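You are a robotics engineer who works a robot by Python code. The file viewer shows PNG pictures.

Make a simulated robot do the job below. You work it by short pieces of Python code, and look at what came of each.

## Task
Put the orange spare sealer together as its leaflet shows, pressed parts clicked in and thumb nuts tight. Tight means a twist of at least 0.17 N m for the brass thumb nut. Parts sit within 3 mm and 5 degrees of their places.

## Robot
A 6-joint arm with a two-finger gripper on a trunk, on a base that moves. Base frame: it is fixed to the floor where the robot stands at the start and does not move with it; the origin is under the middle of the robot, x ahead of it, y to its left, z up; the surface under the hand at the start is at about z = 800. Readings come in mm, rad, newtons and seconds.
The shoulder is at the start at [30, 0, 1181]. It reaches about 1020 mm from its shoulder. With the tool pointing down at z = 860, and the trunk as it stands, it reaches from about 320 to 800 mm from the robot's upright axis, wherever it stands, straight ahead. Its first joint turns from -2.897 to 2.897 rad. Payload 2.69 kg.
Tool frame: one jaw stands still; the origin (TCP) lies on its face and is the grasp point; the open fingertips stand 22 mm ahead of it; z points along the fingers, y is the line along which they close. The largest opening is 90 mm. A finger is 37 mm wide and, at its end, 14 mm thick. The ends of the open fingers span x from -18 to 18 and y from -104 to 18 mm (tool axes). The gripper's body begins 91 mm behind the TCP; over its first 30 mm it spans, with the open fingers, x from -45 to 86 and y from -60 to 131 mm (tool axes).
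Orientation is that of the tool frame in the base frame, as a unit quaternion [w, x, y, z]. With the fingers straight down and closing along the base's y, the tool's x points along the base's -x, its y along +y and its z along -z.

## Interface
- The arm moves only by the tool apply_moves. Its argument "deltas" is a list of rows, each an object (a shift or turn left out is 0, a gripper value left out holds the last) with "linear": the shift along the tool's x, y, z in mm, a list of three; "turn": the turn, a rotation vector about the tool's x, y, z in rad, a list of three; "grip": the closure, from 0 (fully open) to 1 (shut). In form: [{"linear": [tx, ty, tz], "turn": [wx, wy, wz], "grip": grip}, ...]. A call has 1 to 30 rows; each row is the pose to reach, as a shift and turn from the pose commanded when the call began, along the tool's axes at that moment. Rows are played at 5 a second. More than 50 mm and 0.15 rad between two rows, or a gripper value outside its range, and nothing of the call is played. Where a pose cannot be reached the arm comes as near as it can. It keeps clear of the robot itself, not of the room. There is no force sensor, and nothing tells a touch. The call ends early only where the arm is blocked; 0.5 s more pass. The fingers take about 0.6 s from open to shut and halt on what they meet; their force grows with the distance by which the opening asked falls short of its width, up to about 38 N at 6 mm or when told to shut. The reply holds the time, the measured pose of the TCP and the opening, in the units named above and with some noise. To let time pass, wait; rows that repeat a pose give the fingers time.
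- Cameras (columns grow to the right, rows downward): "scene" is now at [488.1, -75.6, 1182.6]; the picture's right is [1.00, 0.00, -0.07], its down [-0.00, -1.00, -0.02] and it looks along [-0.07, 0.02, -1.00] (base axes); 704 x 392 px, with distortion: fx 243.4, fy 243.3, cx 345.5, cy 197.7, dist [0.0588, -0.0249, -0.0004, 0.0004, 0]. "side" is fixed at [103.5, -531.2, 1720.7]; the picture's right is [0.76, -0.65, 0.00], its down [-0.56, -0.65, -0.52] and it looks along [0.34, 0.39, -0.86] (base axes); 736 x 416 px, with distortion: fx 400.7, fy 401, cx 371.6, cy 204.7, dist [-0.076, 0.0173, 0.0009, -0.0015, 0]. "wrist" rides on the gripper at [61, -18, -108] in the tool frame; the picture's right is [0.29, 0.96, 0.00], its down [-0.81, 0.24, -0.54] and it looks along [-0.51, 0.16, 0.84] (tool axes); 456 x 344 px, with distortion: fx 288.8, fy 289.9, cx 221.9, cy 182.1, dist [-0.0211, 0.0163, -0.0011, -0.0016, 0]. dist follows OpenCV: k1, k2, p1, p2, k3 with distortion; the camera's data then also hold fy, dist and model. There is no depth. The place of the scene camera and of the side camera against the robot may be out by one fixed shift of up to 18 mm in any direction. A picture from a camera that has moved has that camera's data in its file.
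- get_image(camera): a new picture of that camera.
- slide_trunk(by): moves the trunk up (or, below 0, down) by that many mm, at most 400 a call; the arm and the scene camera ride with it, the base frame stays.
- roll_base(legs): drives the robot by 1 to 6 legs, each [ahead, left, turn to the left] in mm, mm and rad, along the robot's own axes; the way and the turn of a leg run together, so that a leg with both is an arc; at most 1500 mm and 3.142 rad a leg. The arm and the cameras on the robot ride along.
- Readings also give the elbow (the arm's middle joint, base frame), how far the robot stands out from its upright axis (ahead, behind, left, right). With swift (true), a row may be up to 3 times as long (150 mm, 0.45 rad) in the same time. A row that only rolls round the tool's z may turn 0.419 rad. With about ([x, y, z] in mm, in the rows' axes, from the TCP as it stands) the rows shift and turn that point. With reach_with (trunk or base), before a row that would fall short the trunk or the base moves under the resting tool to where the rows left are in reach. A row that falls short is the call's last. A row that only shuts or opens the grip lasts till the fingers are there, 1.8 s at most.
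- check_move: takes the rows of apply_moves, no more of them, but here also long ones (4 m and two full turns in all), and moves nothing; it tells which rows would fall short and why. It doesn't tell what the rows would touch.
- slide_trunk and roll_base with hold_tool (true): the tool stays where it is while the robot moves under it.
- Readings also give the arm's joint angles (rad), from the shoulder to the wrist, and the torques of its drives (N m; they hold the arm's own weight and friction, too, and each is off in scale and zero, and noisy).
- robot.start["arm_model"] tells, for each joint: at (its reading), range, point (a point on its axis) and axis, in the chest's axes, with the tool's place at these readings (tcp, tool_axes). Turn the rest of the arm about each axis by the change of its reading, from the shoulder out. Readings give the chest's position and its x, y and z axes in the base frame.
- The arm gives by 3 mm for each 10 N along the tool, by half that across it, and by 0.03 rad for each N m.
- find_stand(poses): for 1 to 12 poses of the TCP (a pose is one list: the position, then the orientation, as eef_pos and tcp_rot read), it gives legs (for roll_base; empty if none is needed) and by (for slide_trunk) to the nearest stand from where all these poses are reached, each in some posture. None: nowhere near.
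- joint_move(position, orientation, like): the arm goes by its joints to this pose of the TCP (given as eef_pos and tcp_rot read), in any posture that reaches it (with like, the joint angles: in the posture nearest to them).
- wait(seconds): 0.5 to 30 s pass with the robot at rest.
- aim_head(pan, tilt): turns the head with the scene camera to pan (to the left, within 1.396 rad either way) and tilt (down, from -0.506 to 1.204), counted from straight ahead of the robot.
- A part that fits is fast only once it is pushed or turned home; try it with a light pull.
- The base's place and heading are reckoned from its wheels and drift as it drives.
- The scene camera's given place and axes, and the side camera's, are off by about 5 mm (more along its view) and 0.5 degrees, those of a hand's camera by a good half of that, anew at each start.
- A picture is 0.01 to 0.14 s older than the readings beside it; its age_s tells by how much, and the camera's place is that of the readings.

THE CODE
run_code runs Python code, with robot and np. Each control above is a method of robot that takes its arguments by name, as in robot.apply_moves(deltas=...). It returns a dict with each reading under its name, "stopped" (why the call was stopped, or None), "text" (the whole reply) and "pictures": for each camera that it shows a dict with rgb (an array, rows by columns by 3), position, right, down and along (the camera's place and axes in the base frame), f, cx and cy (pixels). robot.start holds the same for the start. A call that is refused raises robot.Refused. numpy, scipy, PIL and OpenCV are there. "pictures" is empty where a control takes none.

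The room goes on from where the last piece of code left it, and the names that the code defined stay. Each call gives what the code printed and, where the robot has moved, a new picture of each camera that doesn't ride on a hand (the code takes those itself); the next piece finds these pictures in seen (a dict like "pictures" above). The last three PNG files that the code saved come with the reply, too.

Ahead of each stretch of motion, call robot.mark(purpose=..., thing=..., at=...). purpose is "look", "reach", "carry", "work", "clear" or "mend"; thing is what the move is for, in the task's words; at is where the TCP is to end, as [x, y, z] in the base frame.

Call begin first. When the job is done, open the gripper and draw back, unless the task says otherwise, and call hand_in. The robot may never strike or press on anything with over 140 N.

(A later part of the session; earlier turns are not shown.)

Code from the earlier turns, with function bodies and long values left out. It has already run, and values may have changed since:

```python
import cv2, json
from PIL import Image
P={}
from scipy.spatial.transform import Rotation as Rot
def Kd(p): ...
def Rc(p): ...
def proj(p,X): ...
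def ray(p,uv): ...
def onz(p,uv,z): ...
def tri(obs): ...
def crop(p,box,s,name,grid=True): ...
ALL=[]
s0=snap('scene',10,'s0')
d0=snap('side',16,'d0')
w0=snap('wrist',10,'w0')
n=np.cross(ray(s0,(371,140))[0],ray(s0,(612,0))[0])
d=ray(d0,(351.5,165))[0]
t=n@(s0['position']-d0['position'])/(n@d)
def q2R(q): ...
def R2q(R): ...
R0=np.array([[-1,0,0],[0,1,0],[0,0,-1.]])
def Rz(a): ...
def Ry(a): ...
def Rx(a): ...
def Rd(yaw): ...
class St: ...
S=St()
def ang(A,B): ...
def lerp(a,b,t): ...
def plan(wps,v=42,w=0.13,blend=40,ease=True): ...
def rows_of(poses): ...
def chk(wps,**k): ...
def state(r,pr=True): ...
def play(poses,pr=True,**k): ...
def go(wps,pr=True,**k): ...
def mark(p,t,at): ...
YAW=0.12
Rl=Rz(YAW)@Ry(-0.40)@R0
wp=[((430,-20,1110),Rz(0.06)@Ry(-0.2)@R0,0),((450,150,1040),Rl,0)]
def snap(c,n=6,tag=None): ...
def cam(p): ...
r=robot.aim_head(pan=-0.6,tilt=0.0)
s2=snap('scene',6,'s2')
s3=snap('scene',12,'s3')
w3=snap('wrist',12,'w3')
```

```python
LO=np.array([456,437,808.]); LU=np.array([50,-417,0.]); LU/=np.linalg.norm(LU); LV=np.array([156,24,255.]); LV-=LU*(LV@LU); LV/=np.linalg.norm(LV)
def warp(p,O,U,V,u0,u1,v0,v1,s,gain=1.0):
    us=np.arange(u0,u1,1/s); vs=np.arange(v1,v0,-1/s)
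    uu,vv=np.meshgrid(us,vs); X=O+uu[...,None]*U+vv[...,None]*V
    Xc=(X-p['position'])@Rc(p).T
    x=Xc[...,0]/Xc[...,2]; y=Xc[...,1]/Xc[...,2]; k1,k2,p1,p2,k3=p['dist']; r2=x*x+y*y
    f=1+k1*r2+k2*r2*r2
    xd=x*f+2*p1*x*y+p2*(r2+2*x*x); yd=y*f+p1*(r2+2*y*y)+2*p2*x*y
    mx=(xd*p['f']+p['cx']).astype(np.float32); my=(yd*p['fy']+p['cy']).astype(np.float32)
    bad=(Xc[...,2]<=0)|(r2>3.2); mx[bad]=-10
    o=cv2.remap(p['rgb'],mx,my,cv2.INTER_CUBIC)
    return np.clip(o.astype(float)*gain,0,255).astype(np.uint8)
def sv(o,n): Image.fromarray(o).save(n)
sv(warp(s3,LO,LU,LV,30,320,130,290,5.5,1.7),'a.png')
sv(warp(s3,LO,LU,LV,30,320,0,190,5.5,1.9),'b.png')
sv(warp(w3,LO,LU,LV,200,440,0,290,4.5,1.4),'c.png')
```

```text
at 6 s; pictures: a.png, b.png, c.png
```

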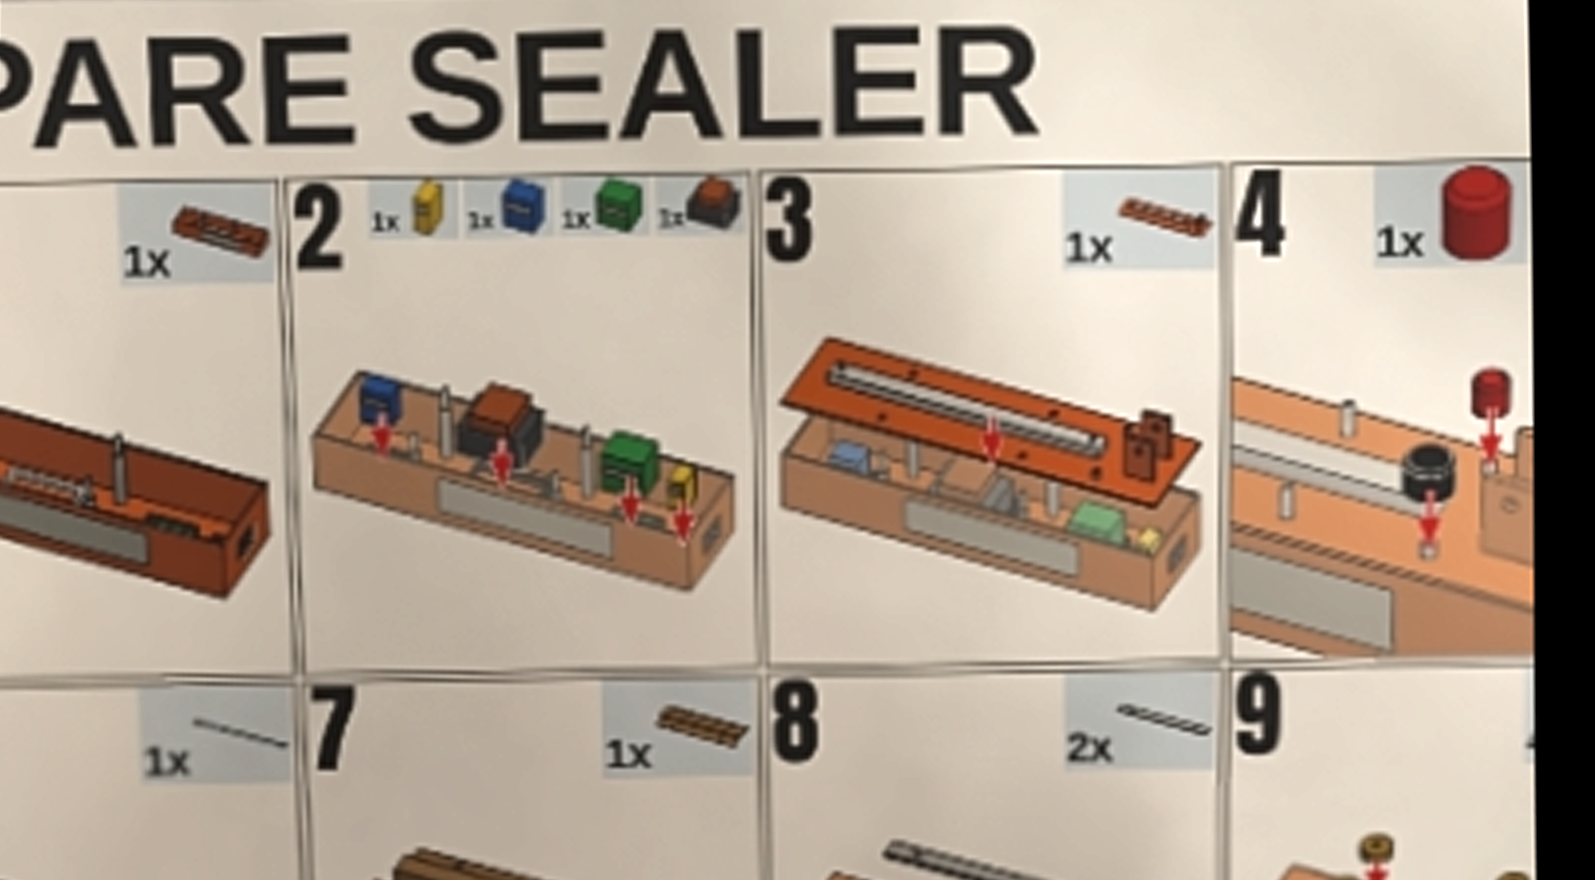

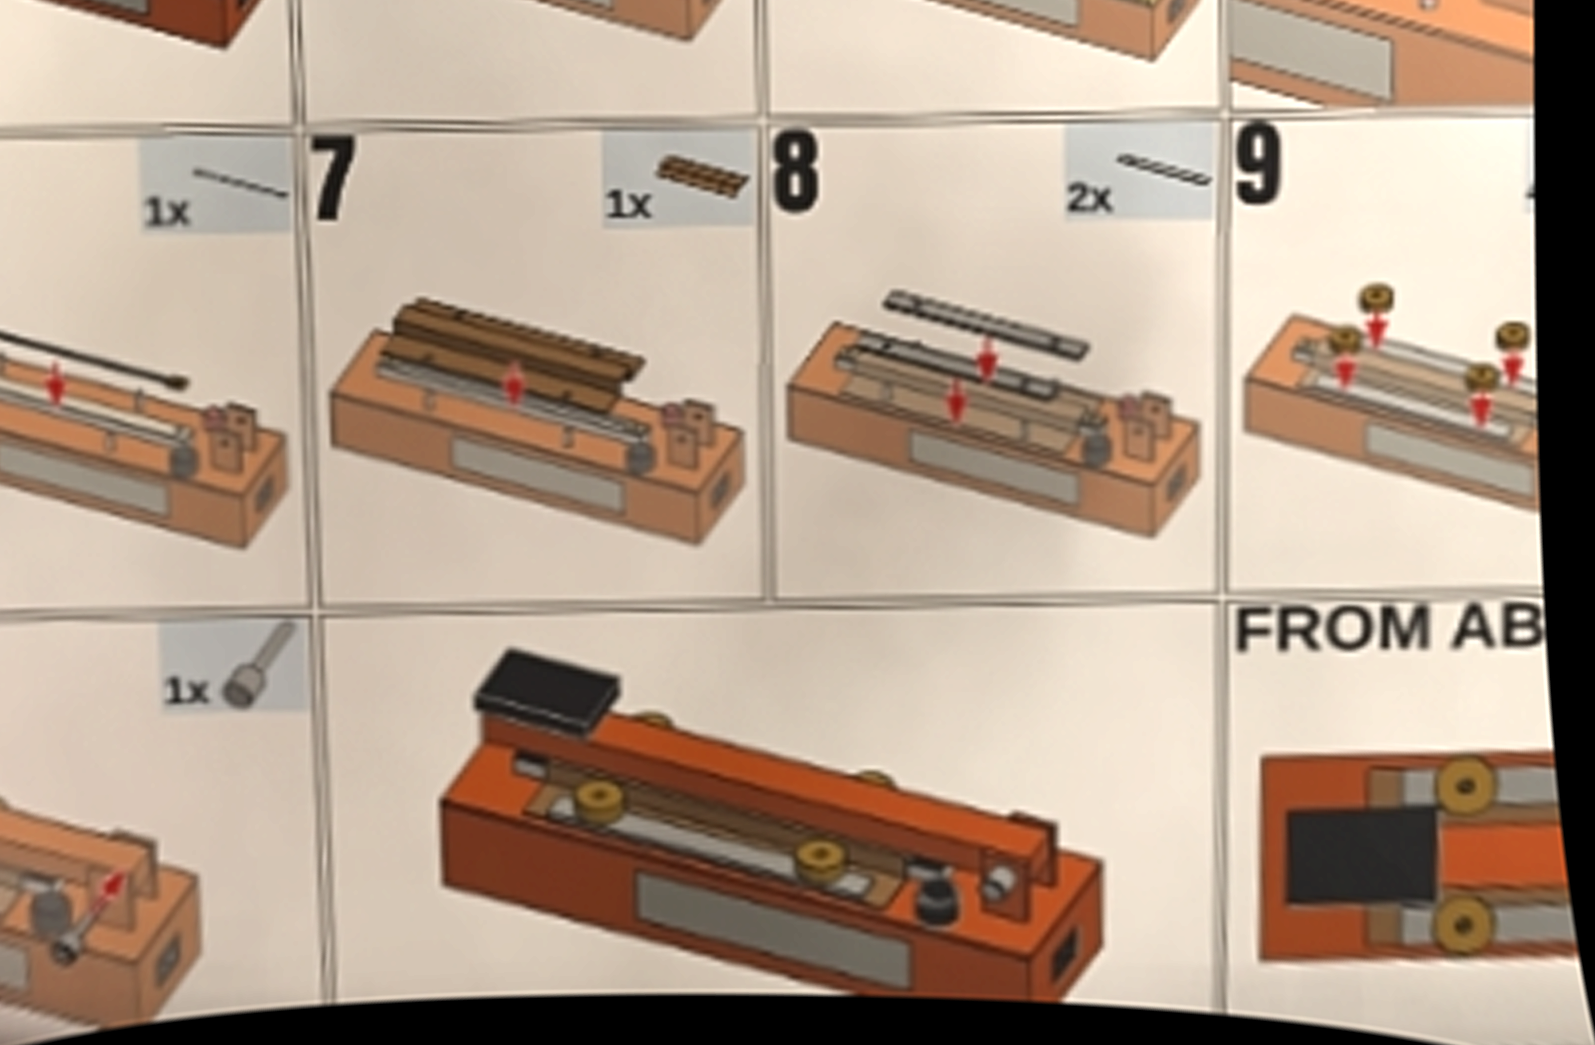

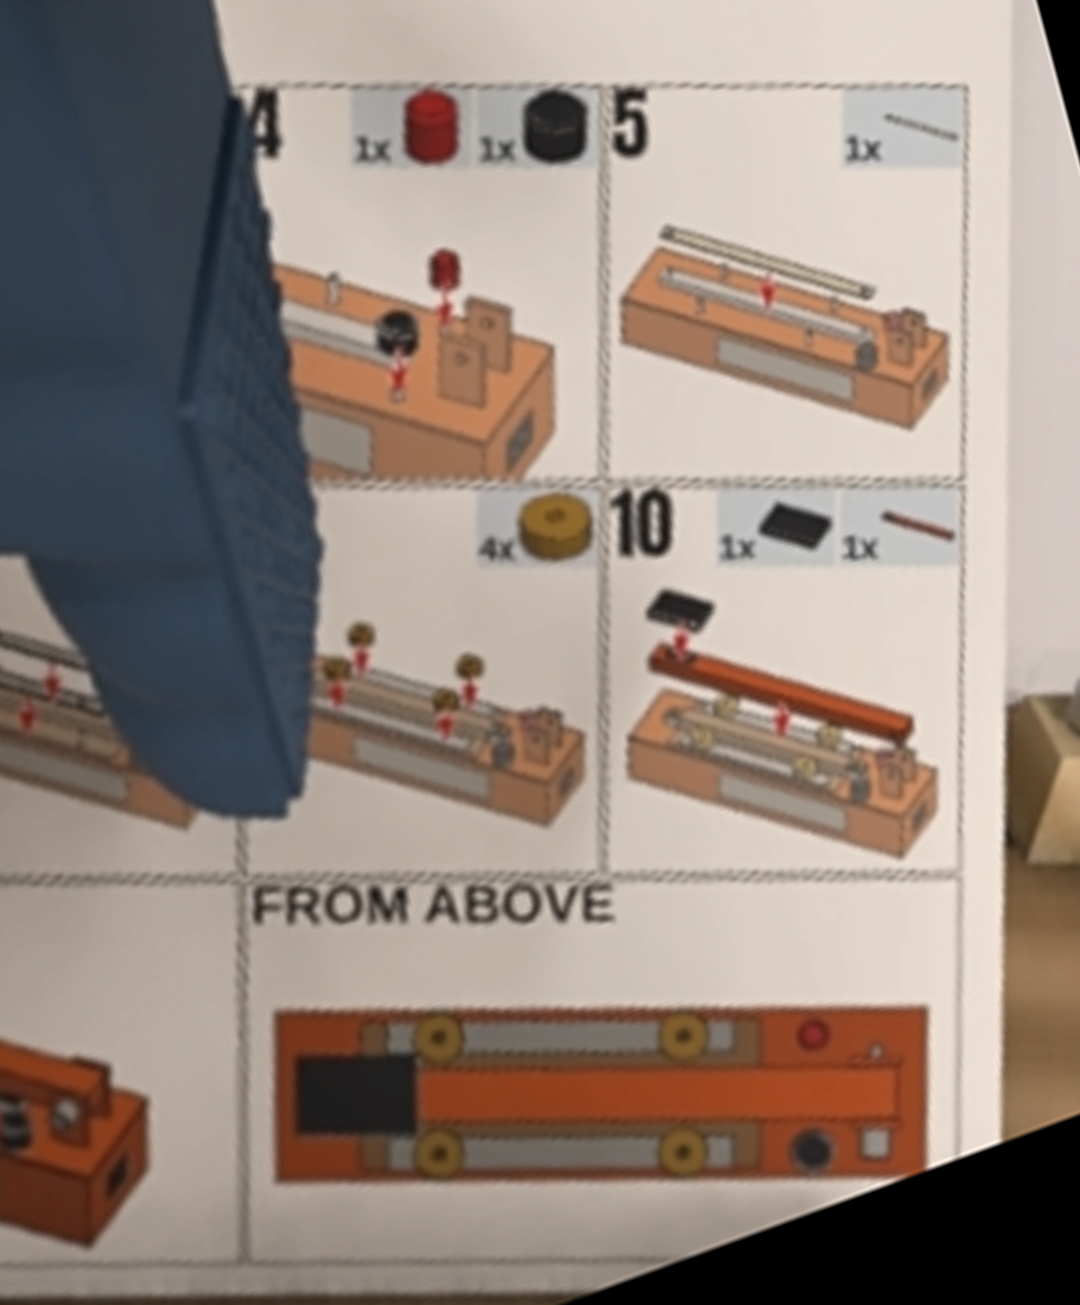

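```python
for i in range(4):
    r=robot.get_image(camera='wrist'); p=r['pictures']['wrist']; print(p['position'].tolist(),p['right'].tolist(),list(r.keys()))
mark('look','housing',S.p)
r=robot.aim_head(pan=0.30,tilt=0.0); state(r)
s4=snap('scene',12,'s4'); cam(s4)
o=crop(s4,(150,0,550,392),3.5,None); sv(np.clip(o*1.4,0,255).astype(np.uint8),'a.png')
```

```text
[354.8, 121.1, 1116.9] [-0.3751, 0.9202, -0.1123] ['stopped', 'text', 'taken', 'pictures']
[354.8, 121.1, 1116.9] [-0.3751, 0.9202, -0.1123] ['stopped', 'text', 'taken', 'pictures']
[354.8, 121.1, 1116.9] [-0.3751, 0.9202, -0.1123] ['stopped', 'text', 'taken', 'pictures']
[354.8, 121.1, 1116.9] [-0.3751, 0.9202, -0.1123] ['stopped', 'text', 'taken', 'pictures']
t 7.5 pos [ 448.5  150.9 1039.6] err [-1.5  0.9 -0.4] rerr [-0.001, 0.003, -0.004] open 89.9 stop None 
  q [-0.405, 0.236, 0.0, 2.384, -0.684, 0.176, 0.942] tq [-0.51, -15.43, 0.46, -6.45, -0.07, -0.33, 0.07]
s4 [ 384.2  258.8 1079.7] [[0.989, 0.116, 0.097], [0.116, -0.993, 0.002], [0.096, 0.009, -0.995]]
at 7 s; pictures: scene, side, a.png
```

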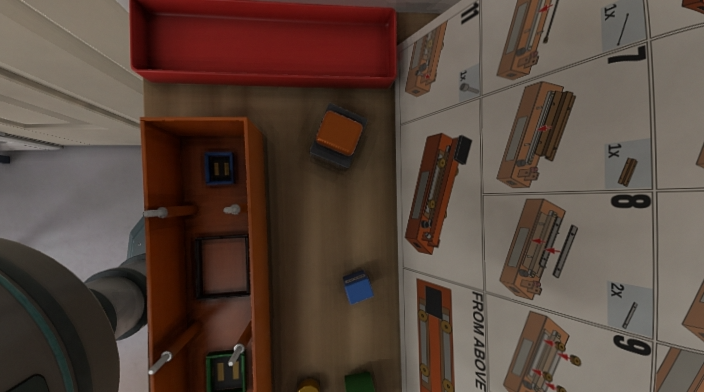

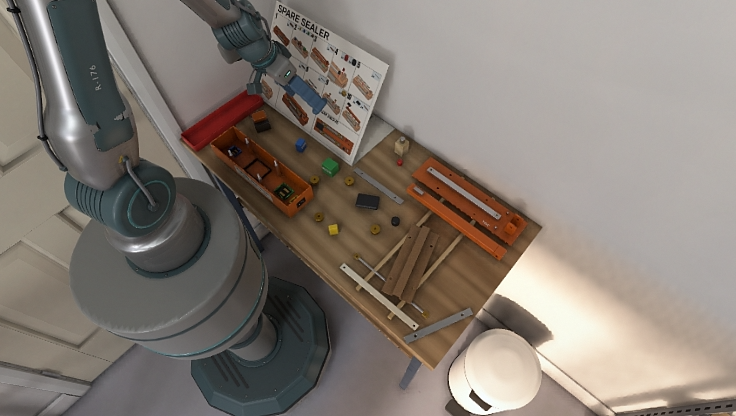

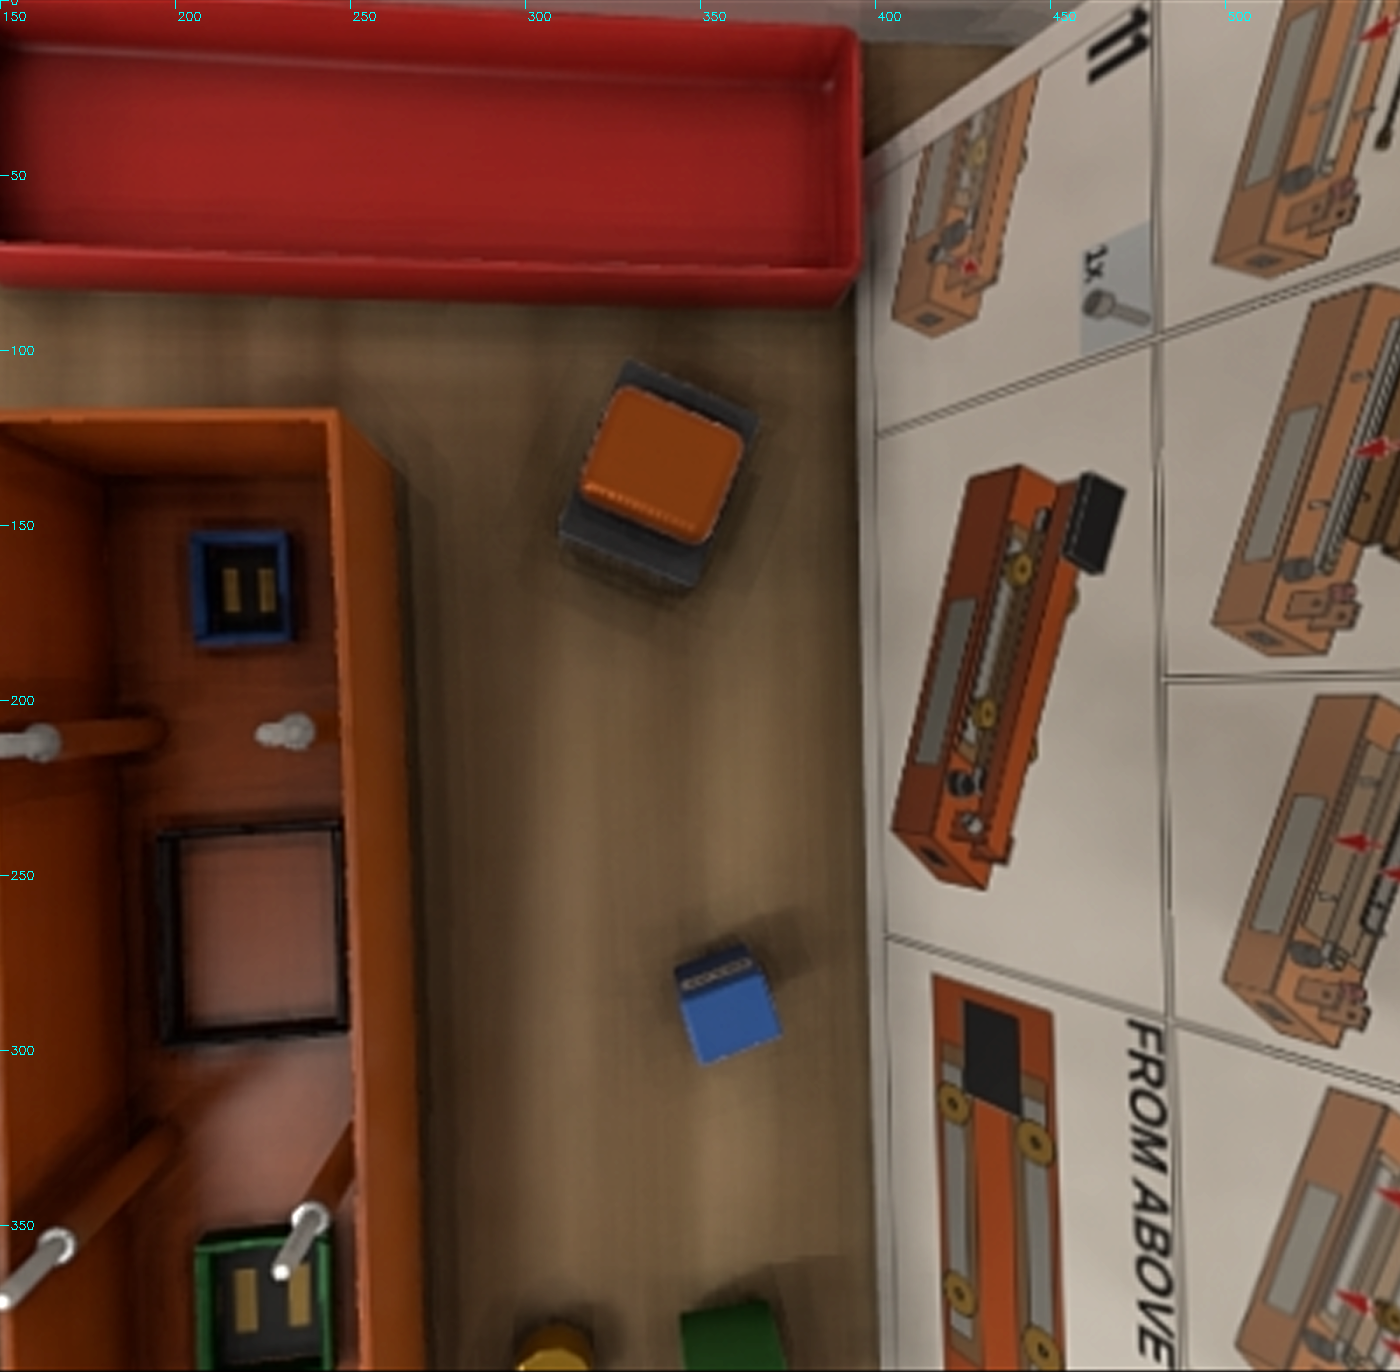

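```python
for n,obs in [('studNR',[(s4,(151,371.5)),(d0,(258,174))]),('studFR',[(s4,(230,363)),(d0,(274.5,160.5))]),('studFL',[(s4,(226,210)),(d0,(245.5,138))]),
   ('rimFL',[(s4,(246,117)),(d0,(233.5,126))]),('rimNL',[(s4,(141,117)),(d0,(210,143))]),('rimFR',[(s0,(279,152.5)),(d0,(310,185))]),('rimNR',[(s0,(206,153)),(d0,(288,206))]),
   ('studNR',[(s4,(151,371.5)),(s0,(193,60))]),('studFR',[(s4,(230,363)),(s0,(237,52))]),('xfmr',[(s4,(339,132)),(d0,(258.5,115.5))])]:
    print(n,tri(obs))
def test(p,R,via=None):
    ps=[]
    if via is None: via=[(np.array([430,p[1],1040.]),R,0)]
    ps=plan(via+[(p,R,0)],v=100,w=0.3)
    r=robot.check_move(deltas=rows_of(ps)); return r['text']
for y in (-1.57,0,1.57,3.1,-3.1):
    print(y,test((335,15,845),Rd(YAW+y)))
for y in (-2.5,-1.57,0,0.8,1.57,2.4,3.0):
    print(y,test((295,90,890),Rd(YAW+y)))
```

```text
studNR (array([273.81, 114.43, 878.83]), [0.2, 0.2])
studFR (array([330.02, 122.86, 878.94]), [0.75, 0.75])
studFL (array([312.54, 240.  , 880.41]), [0.58, 0.58])
rimFL (array([313.99, 318.06, 863.6 ]), [1.01, 1.01])
rimNL (array([232.62, 306.51, 862.51]), [0.55, 0.55])
rimFR (array([367.79,   3.41, 852.82]), [10.88, 10.88])
rimNR (array([280.55,  -8.72, 865.89]), [0.06, 0.06])
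studNR (array([269.9 , 110.59, 874.01]), [0.94, 0.94])
studFR (array([327.66, 119.71, 874.11]), [0.32, 0.32])
xfmr (array([395.08, 321.89, 845.96]), [1.97, 1.97])
-1.57 every row is in reach
0 every row is in reach
1.57 every row is in reach
3.1 would fall short: row 11, 12 (row 11: joint 6 at its end (1 is at the shoulder); short by 4.0 mm and 0.052 rad; another posture of the arm reaches the last pose; with reach_with the robot looks for a place from which the rows are in reach)
-3.1 every row is in reach
-2.5 would fall short: row 12 (row 12: joint 3 at its end (1 is at the shoulder); short by 32.0 mm and 0.0 rad; the last pose is in reach with the trunk moved by 100.0 mm; with reach_with the robot looks for a place from which the rows are in reach)
-1.57 would fall short: row 9 (row 9: joint 3 at its end (1 is at the shoulder); short by 31.0 mm and 0.0 rad; the last pose is in reach with the trunk moved by 100.0 mm; with reach_with the robot looks for a place from which the rows are in reach)
0 would fall short: row 5 (row 5: joint 3 at its end (1 is at the shoulder); short by 31.0 mm and 0.0 rad; the last pose is in reach with the trunk moved by 100.0 mm; with reach_with the robot looks for a place from which the rows are in reach)
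0.8 would fall short: row 6 (row 6: joint 3 at its end (1 is at the shoulder); short by 31.0 mm and 0.0 rad; the last pose is in reach with the trunk moved by 100.0 mm; with reach_with the robot looks for a place from which the rows are in reach)
1.57 would fall short: row 9 (row 9: joint 3 at its end (1 is at the shoulder); short by 31.0 mm and 0.0 rad; the last pose is in reach with the trunk moved by -200.0 mm; with reach_with the robot looks for a place from which the rows are in reach)
2.4 would fall short: row 11 (row 11: joint 3 at its end (1 is at the shoulder); short by 31.0 mm and 0.0 rad; the last pose is in reach with the trunk moved by 100.0 mm; with reach_with the robot looks for a place from which the rows are in reach)
3.0 would fall short: row 13 (row 13: joint 3 at its end (1 is at the shoulder); short by 31.0 mm and 0.0 rad; the last pose is in reach with the trunk moved by 100.0 mm; with reach_with the robot looks for a place from which the rows are in reach)
at 7 s; pictures: scene, side
```

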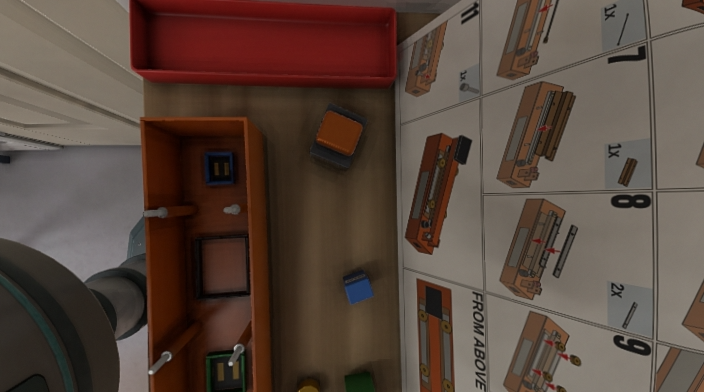

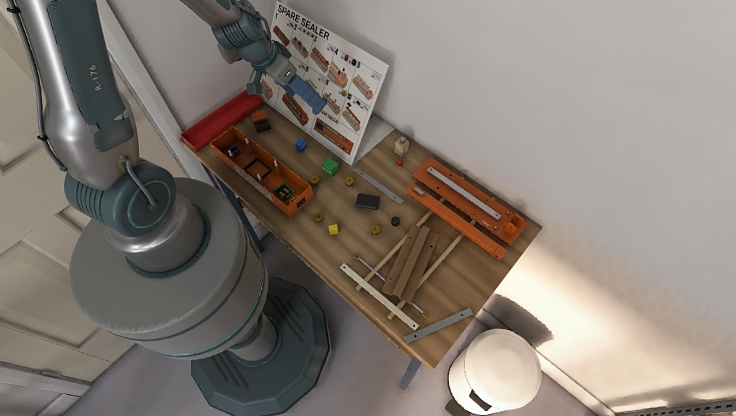

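```python
im=d0['rgb'].copy()
th=np.linspace(0,2*np.pi,60)
for c,z,rad,col in [((0,0),0,275,(0,255,0)),((-100,-70),0,300,(255,0,0)),((0,0),1010,200,(255,255,0))]:
    uv=proj(d0,np.c_[c[0]+rad*np.cos(th),c[1]+rad*np.sin(th),np.full(60,z)])
    cv2.polylines(im,[np.int32(uv)],True,col,1)
crop(im,(0,100,420,416),3,'a.png')
print(onz(d0,[(140,345),(60,412)],0))
```

```text
[[-415.52  370.38    0.  ]
 [-786.41  336.3     0.  ]]
at 7 s; pictures: a.png
```

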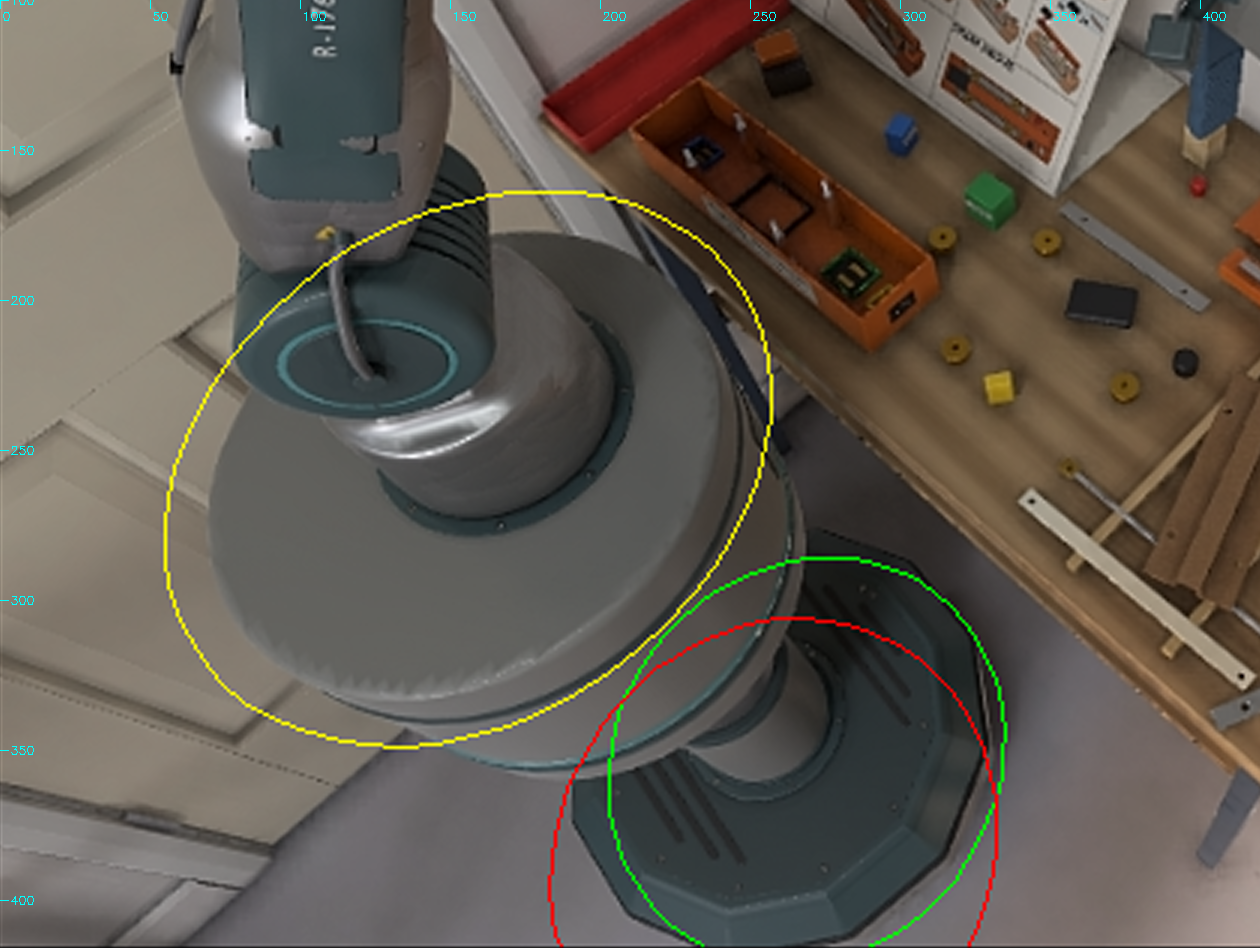

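```python
mark('reach','housing and parts of the sealer',(348,81,1040))
r=robot.roll_base(legs=[[-100,-70,0]]); print(r['text'])
state(r,False)
S.p=S.mp.copy(); S.R=S.mR.copy()
s5=snap('scene',12,'s5'); cam(s5); w5=snap('wrist',12,'w5'); cam(w5); d5=snap('side',12,'d5'); cam(d5)
o=crop(s5,(150,0,600,392),3,None); sv(np.clip(o*1.3,0,255).astype(np.uint8),'a.png'); crop(w5,(0,0,456,344),3,'b.png')
```

```text
time_s: 9.1
eef_pos: [346.9, 80.7, 1040.2]
tcp_rot: [0.197, -0.058, 0.979, 0.012]
opening: 89.9
joint angles: [-0.405, 0.236, 0.0, 2.384, -0.686, 0.176, 0.944]
joint torques: [-0.51, -14.39, 0.44, -6.69, -0.07, -0.36, 0.1]
elbow: [50.6, -13.4, 1568.7]
trunk travel left (down, up): [-250.0, 290.0]
robot x, y, heading: [-103.2, -66.1, -0.002]
stands out: [480.0, 270.0, 283.0, 270.0]
chest position: [-97.3, -69.7, 1181.0]
chest axes: [[1.0, 0.0014, -0.0018], [-0.0014, 1.0, -0.0005], [0.0018, 0.0006, 1.0]]
head pan, tilt: [0.3, 0.002]
s5 [ 283.4  189.2 1079.8] [[0.988, 0.117, 0.097], [0.118, -0.993, 0.002], [0.097, 0.009, -0.995]]
w5 [ 254.3   50.9 1117.2] [[-0.376, 0.92, -0.113], [0.503, 0.305, 0.808], [0.778, 0.247, -0.578]]
d5 [ 103.5 -531.2 1720.7] [[0.756, -0.655, -0.0], [-0.561, -0.648, -0.516], [0.338, 0.39, -0.857]]
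at 9 s; pictures: scene, side, a.png, b.png
```

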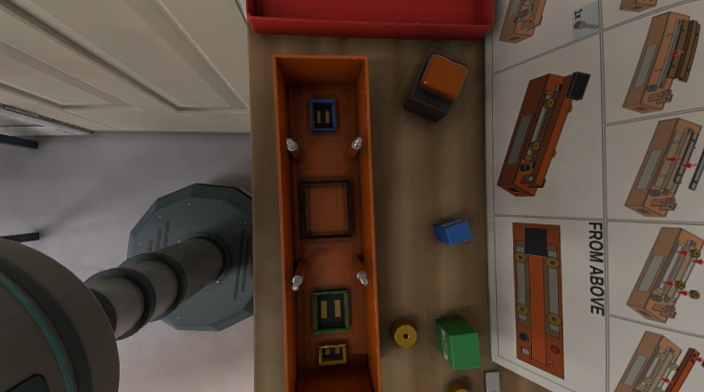

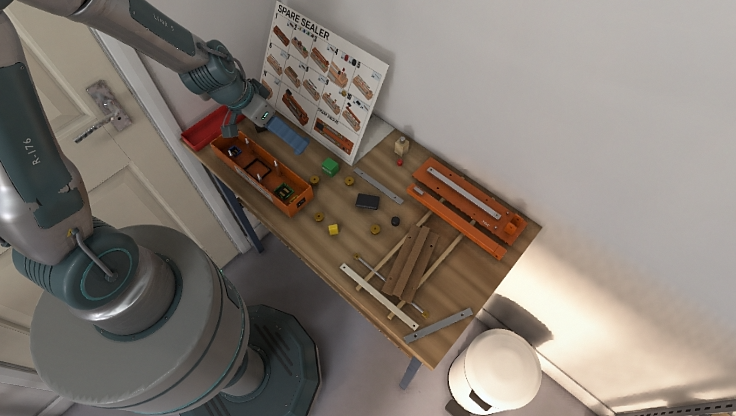

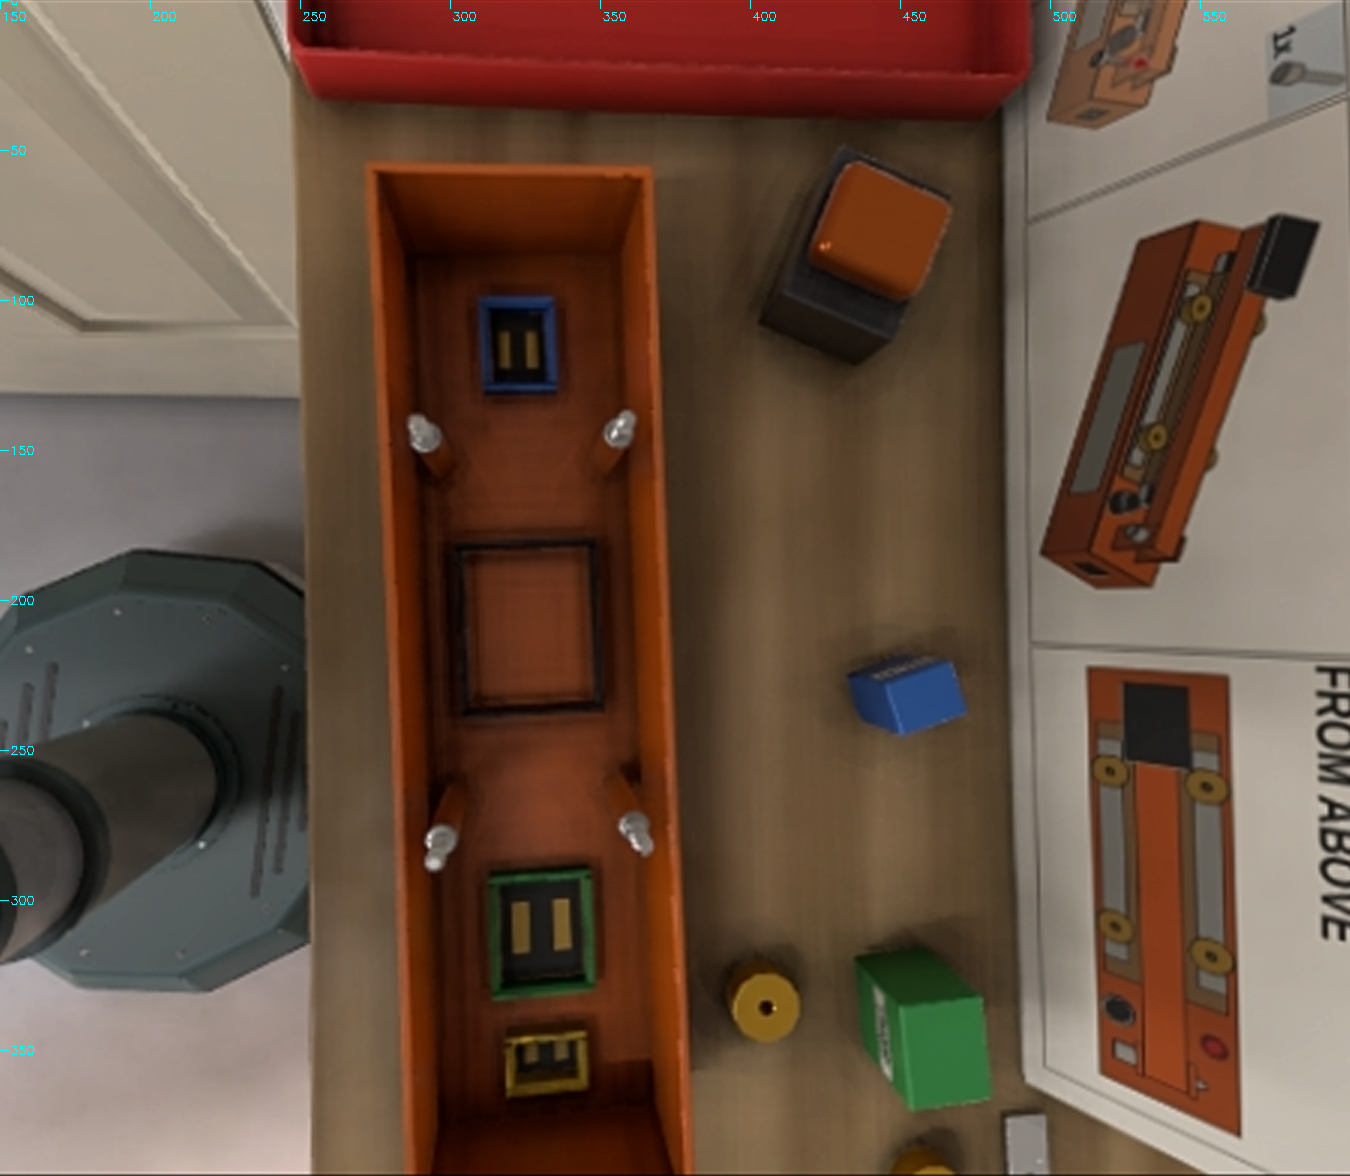

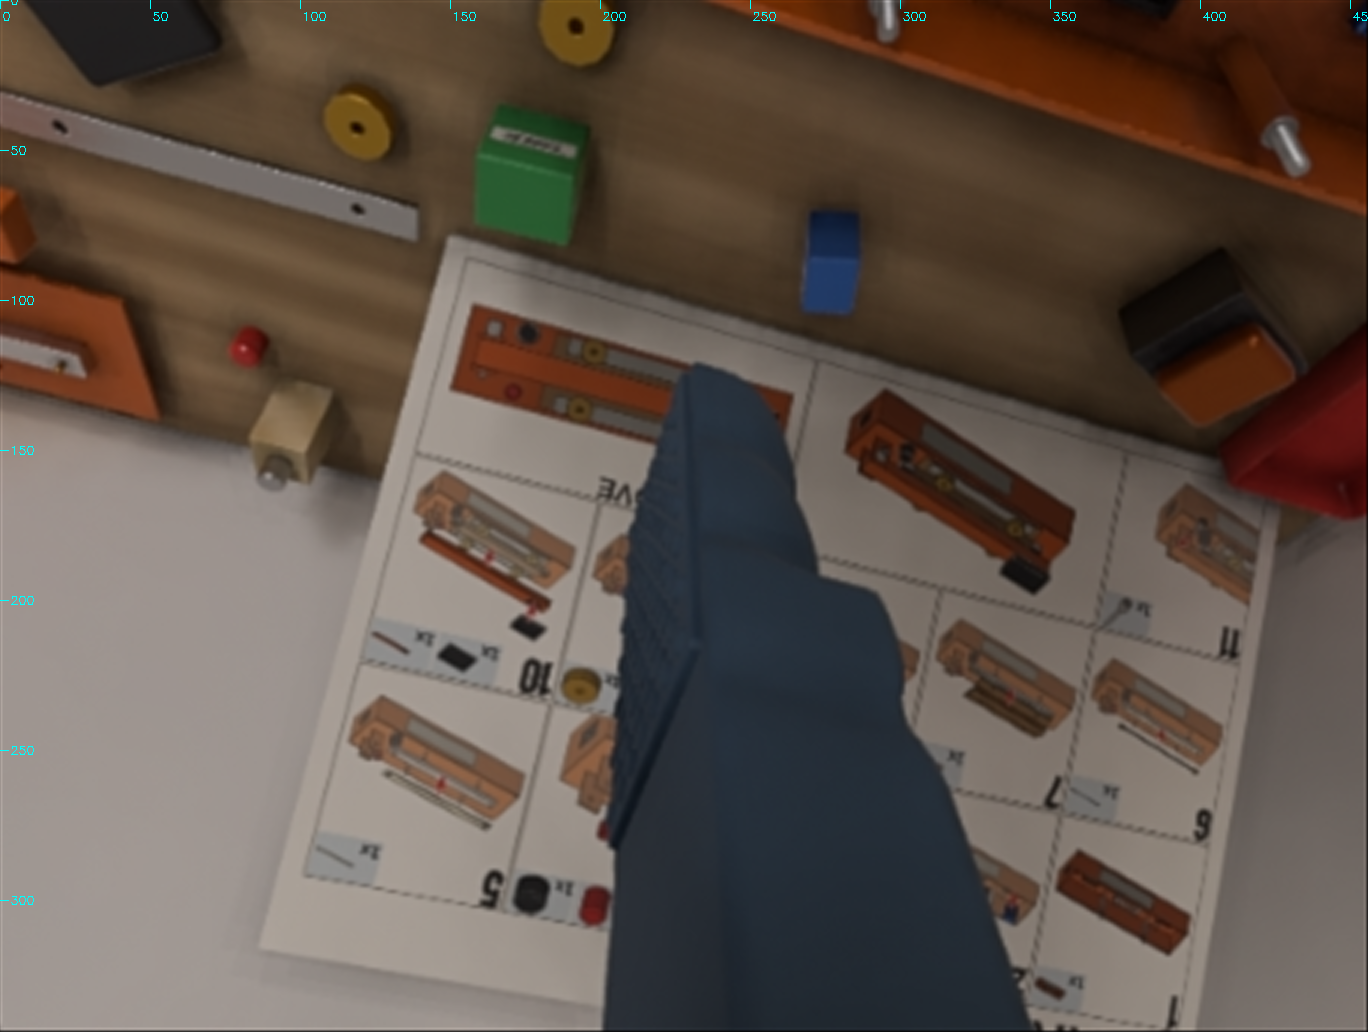

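```python
def totool(p):
    Rt=q2R(p['rd']['tcp_rot']); t=np.array(p['rd']['eef_pos'])
    q=dict(p); q['position']=Rt.T@(p['position']-t)
    for k in('right','down','along'): q[k]=Rt.T@p[k]
    return q
for t in ['s2','s3','s4','s5','w3','w5']:
    q=totool(P[t]); print(t,q['position'],np.round(Rc(q),4).tolist())
wt=totool(w5)
def onplane(p,uv,n,d):
    D=ray(p,uv); n=np.array(n,float); t=(d-n@p['position'])/(D@n); return p['position']+D*t[:,None]
pts=np.array([(697,365),(745,375),(785,450),(818,572),(880,595),(903,680),(905,725),(950,800),(1030,1030),(695,650),(735,1030)])/3
print(onplane(wt,pts,(1,0,0),18.5))
print(onplane(wt,np.array([(683,377),(695,650),(615,845),(628,520),(650,440)])/3,(0,1,0),0))
HA=0.151; EX=np.array([np.cos(HA),np.sin(HA),0]); EY=np.array([-np.sin(HA),np.cos(HA),0])
o=crop(w5,(170,100,370,344),5,None); sv(np.clip(o*2.2,0,255).astype(np.uint8),'a.png')
crop(d5,(180,50,320,170),8,'b.png')
```

```text
s2 [-62.46 115.54 -69.69] [[-0.8263, 0.0002, -0.5633], [0.0007, -1.0, -0.0015], [-0.5633, -0.0016, 0.8263]]
s3 [-64.19 114.72 -71.13] [[-0.826, -0.0005, -0.5636], [0.0025, -1.0, -0.0029], [-0.5636, -0.0038, 0.826]]
s4 [ 31.82 114.59 -56.94] [[-0.9553, 0.0004, 0.2958], [-0.0007, -1.0, -0.0011], [0.2958, -0.0013, 0.9553]]
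s5 [ 31.03 115.27 -55.88] [[-0.9554, -0.0002, 0.2953], [-0.0006, -1.0, -0.0027], [0.2953, -0.0028, 0.9554]]
w3 [  59.14  -18.28 -108.32] [[0.2868, 0.958, 0.0021], [-0.8078, 0.243, -0.5369], [-0.5149, 0.1523, 0.8436]]
w5 [  58.25  -18.6  -107.95] [[0.2883, 0.9575, 0.0024], [-0.8066, 0.2443, -0.5382], [-0.5159, 0.1532, 0.8428]]
[[ 18.5   -2.45   4.62]
 [ 18.5    4.6    6.2 ]
 [ 18.5    7.94 -15.18]
 [ 18.5    8.15 -40.71]
 [ 18.5   14.23 -41.95]
 [ 18.5   13.58 -54.08]
 [ 18.5   12.37 -59.62]
 [ 18.5   14.12 -66.49]
 [ 18.5   14.16 -82.52]
 [ 18.5   -4.42 -56.57]
 [ 18.5   -3.12 -85.16]]
[[  5.67   0.    33.17]
 [  6.1    0.   -40.54]
 [-24.86   0.   -40.58]
 [-31.7    0.    45.34]
 [-15.83   0.    51.34]]
at 9 s; pictures: a.png, b.png
```

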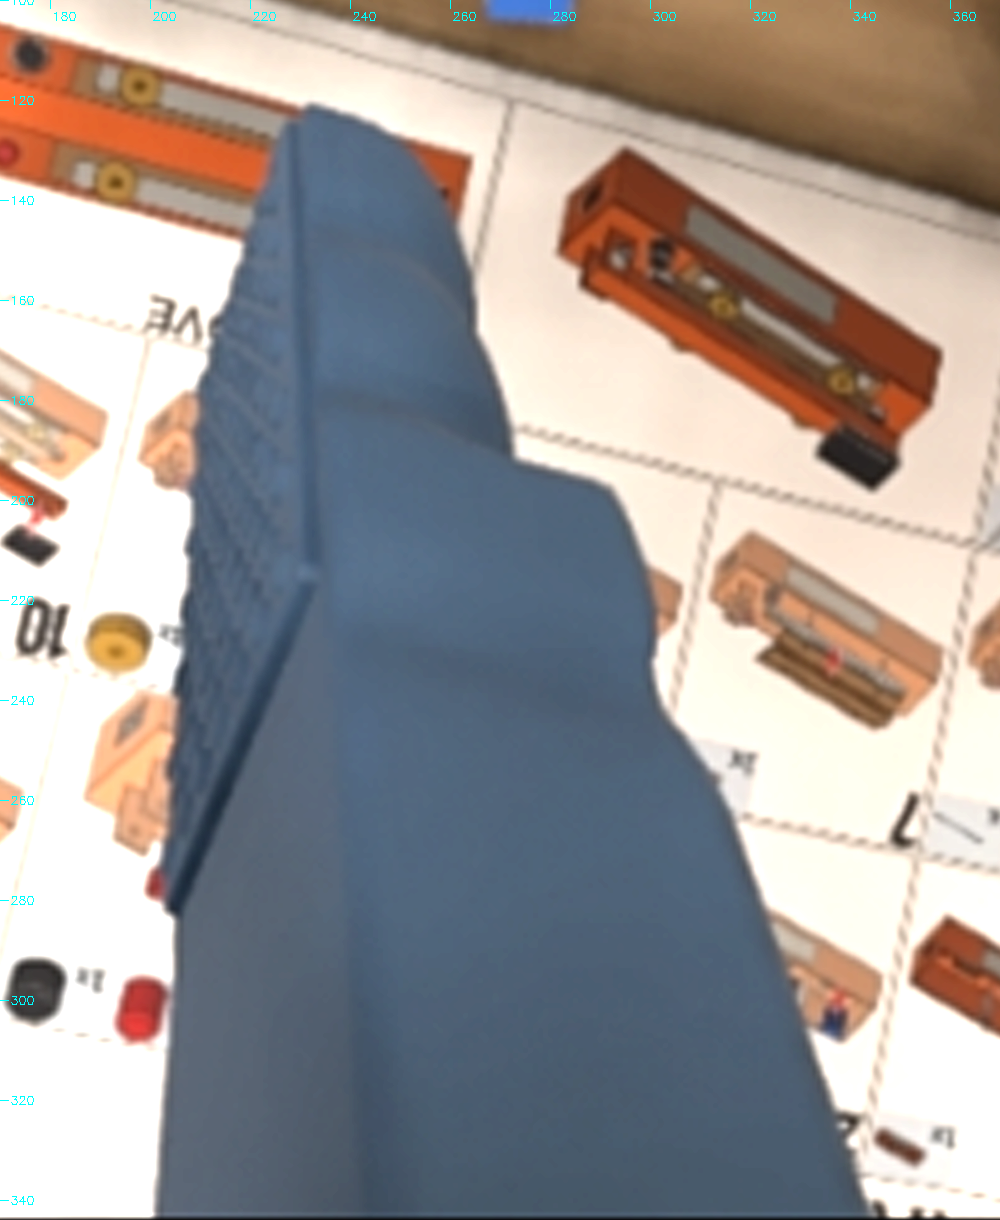

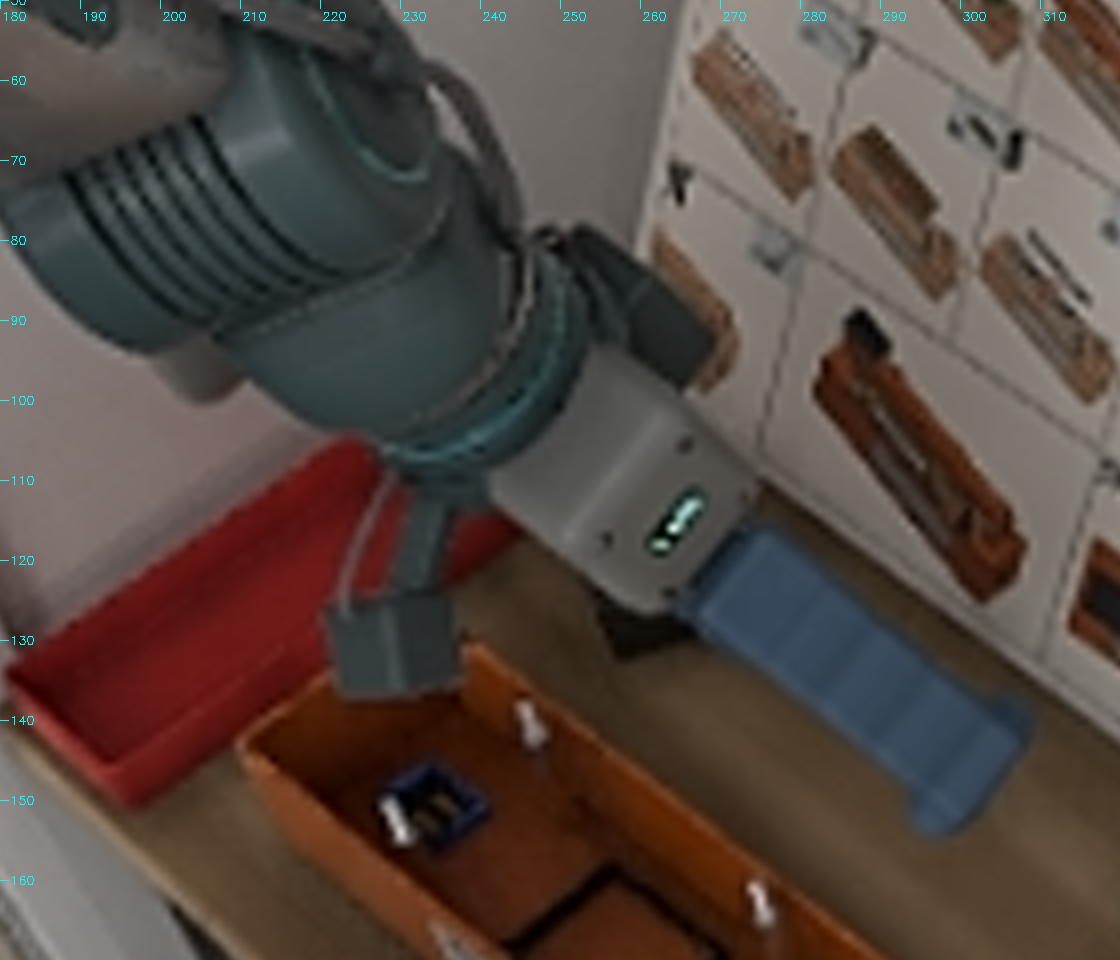

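```python
im=crop(d5,(160,30,330,180),6,None)
def dr(im,p,X,box,s,col=(0,255,0),r=4):
    for u in proj(p,X): cv2.circle(im,(int(round((u[0]-box[0])*s)),int(round((u[1]-box[1])*s))),r,col,1)
Rt=S.mR; t=S.mp
dr(im,d5,[s5['position']],(160,30),6,(255,0,0),8); dr(im,d5,[w5['position']],(160,30),6,(255,255,0),8)
dr(im,d5,[t+Rt@np.array(v) for v in [(0,0,0),(18,0,22),(-18,0,22),(18,-104,22),(-18,-104,22),(0,90,-162),(0,0,-91),(0,0,-238)]],(160,30),6)
sv(im,'a.png')
HO=np.array([298,155,0.])
def top(p,z,u0,u1,v0,v1,s,gain=1.3,O=None,grid=10,ex=None):
    O=HO if O is None else np.array([O[0],O[1],0.]); ex=EX if ex is None else ex; ey=np.array([-ex[1],ex[0],0])
    o=np.ascontiguousarray(warp(p,O+[0,0,z],ex,ey,u0,u1,v0,v1,s,gain))
    for u in range(int(np.ceil(u0/grid))*grid,int(u1),grid):
        X=int(round((u-u0)*s)); cv2.line(o,(X,0),(X,8),(0,255,255),1); cv2.putText(o,str(u),(X+2,20),0,0.35,(0,255,255),1)
    for v in range(int(np.ceil(v0/grid))*grid,int(v1),grid):
        Y=int(round((v1-v)*s)); cv2.line(o,(0,Y),(8,Y),(0,255,255),1); cv2.putText(o,str(v),(10,Y+4),0,0.35,(0,255,255),1)
    return o
sv(np.hstack([top(p,815,-50,50,-170,170,3.5,1.6) for p in (s5,s4,s0,d5)]),'b.png')
```

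```text
at 9 s; pictures: a.png, b.png
```

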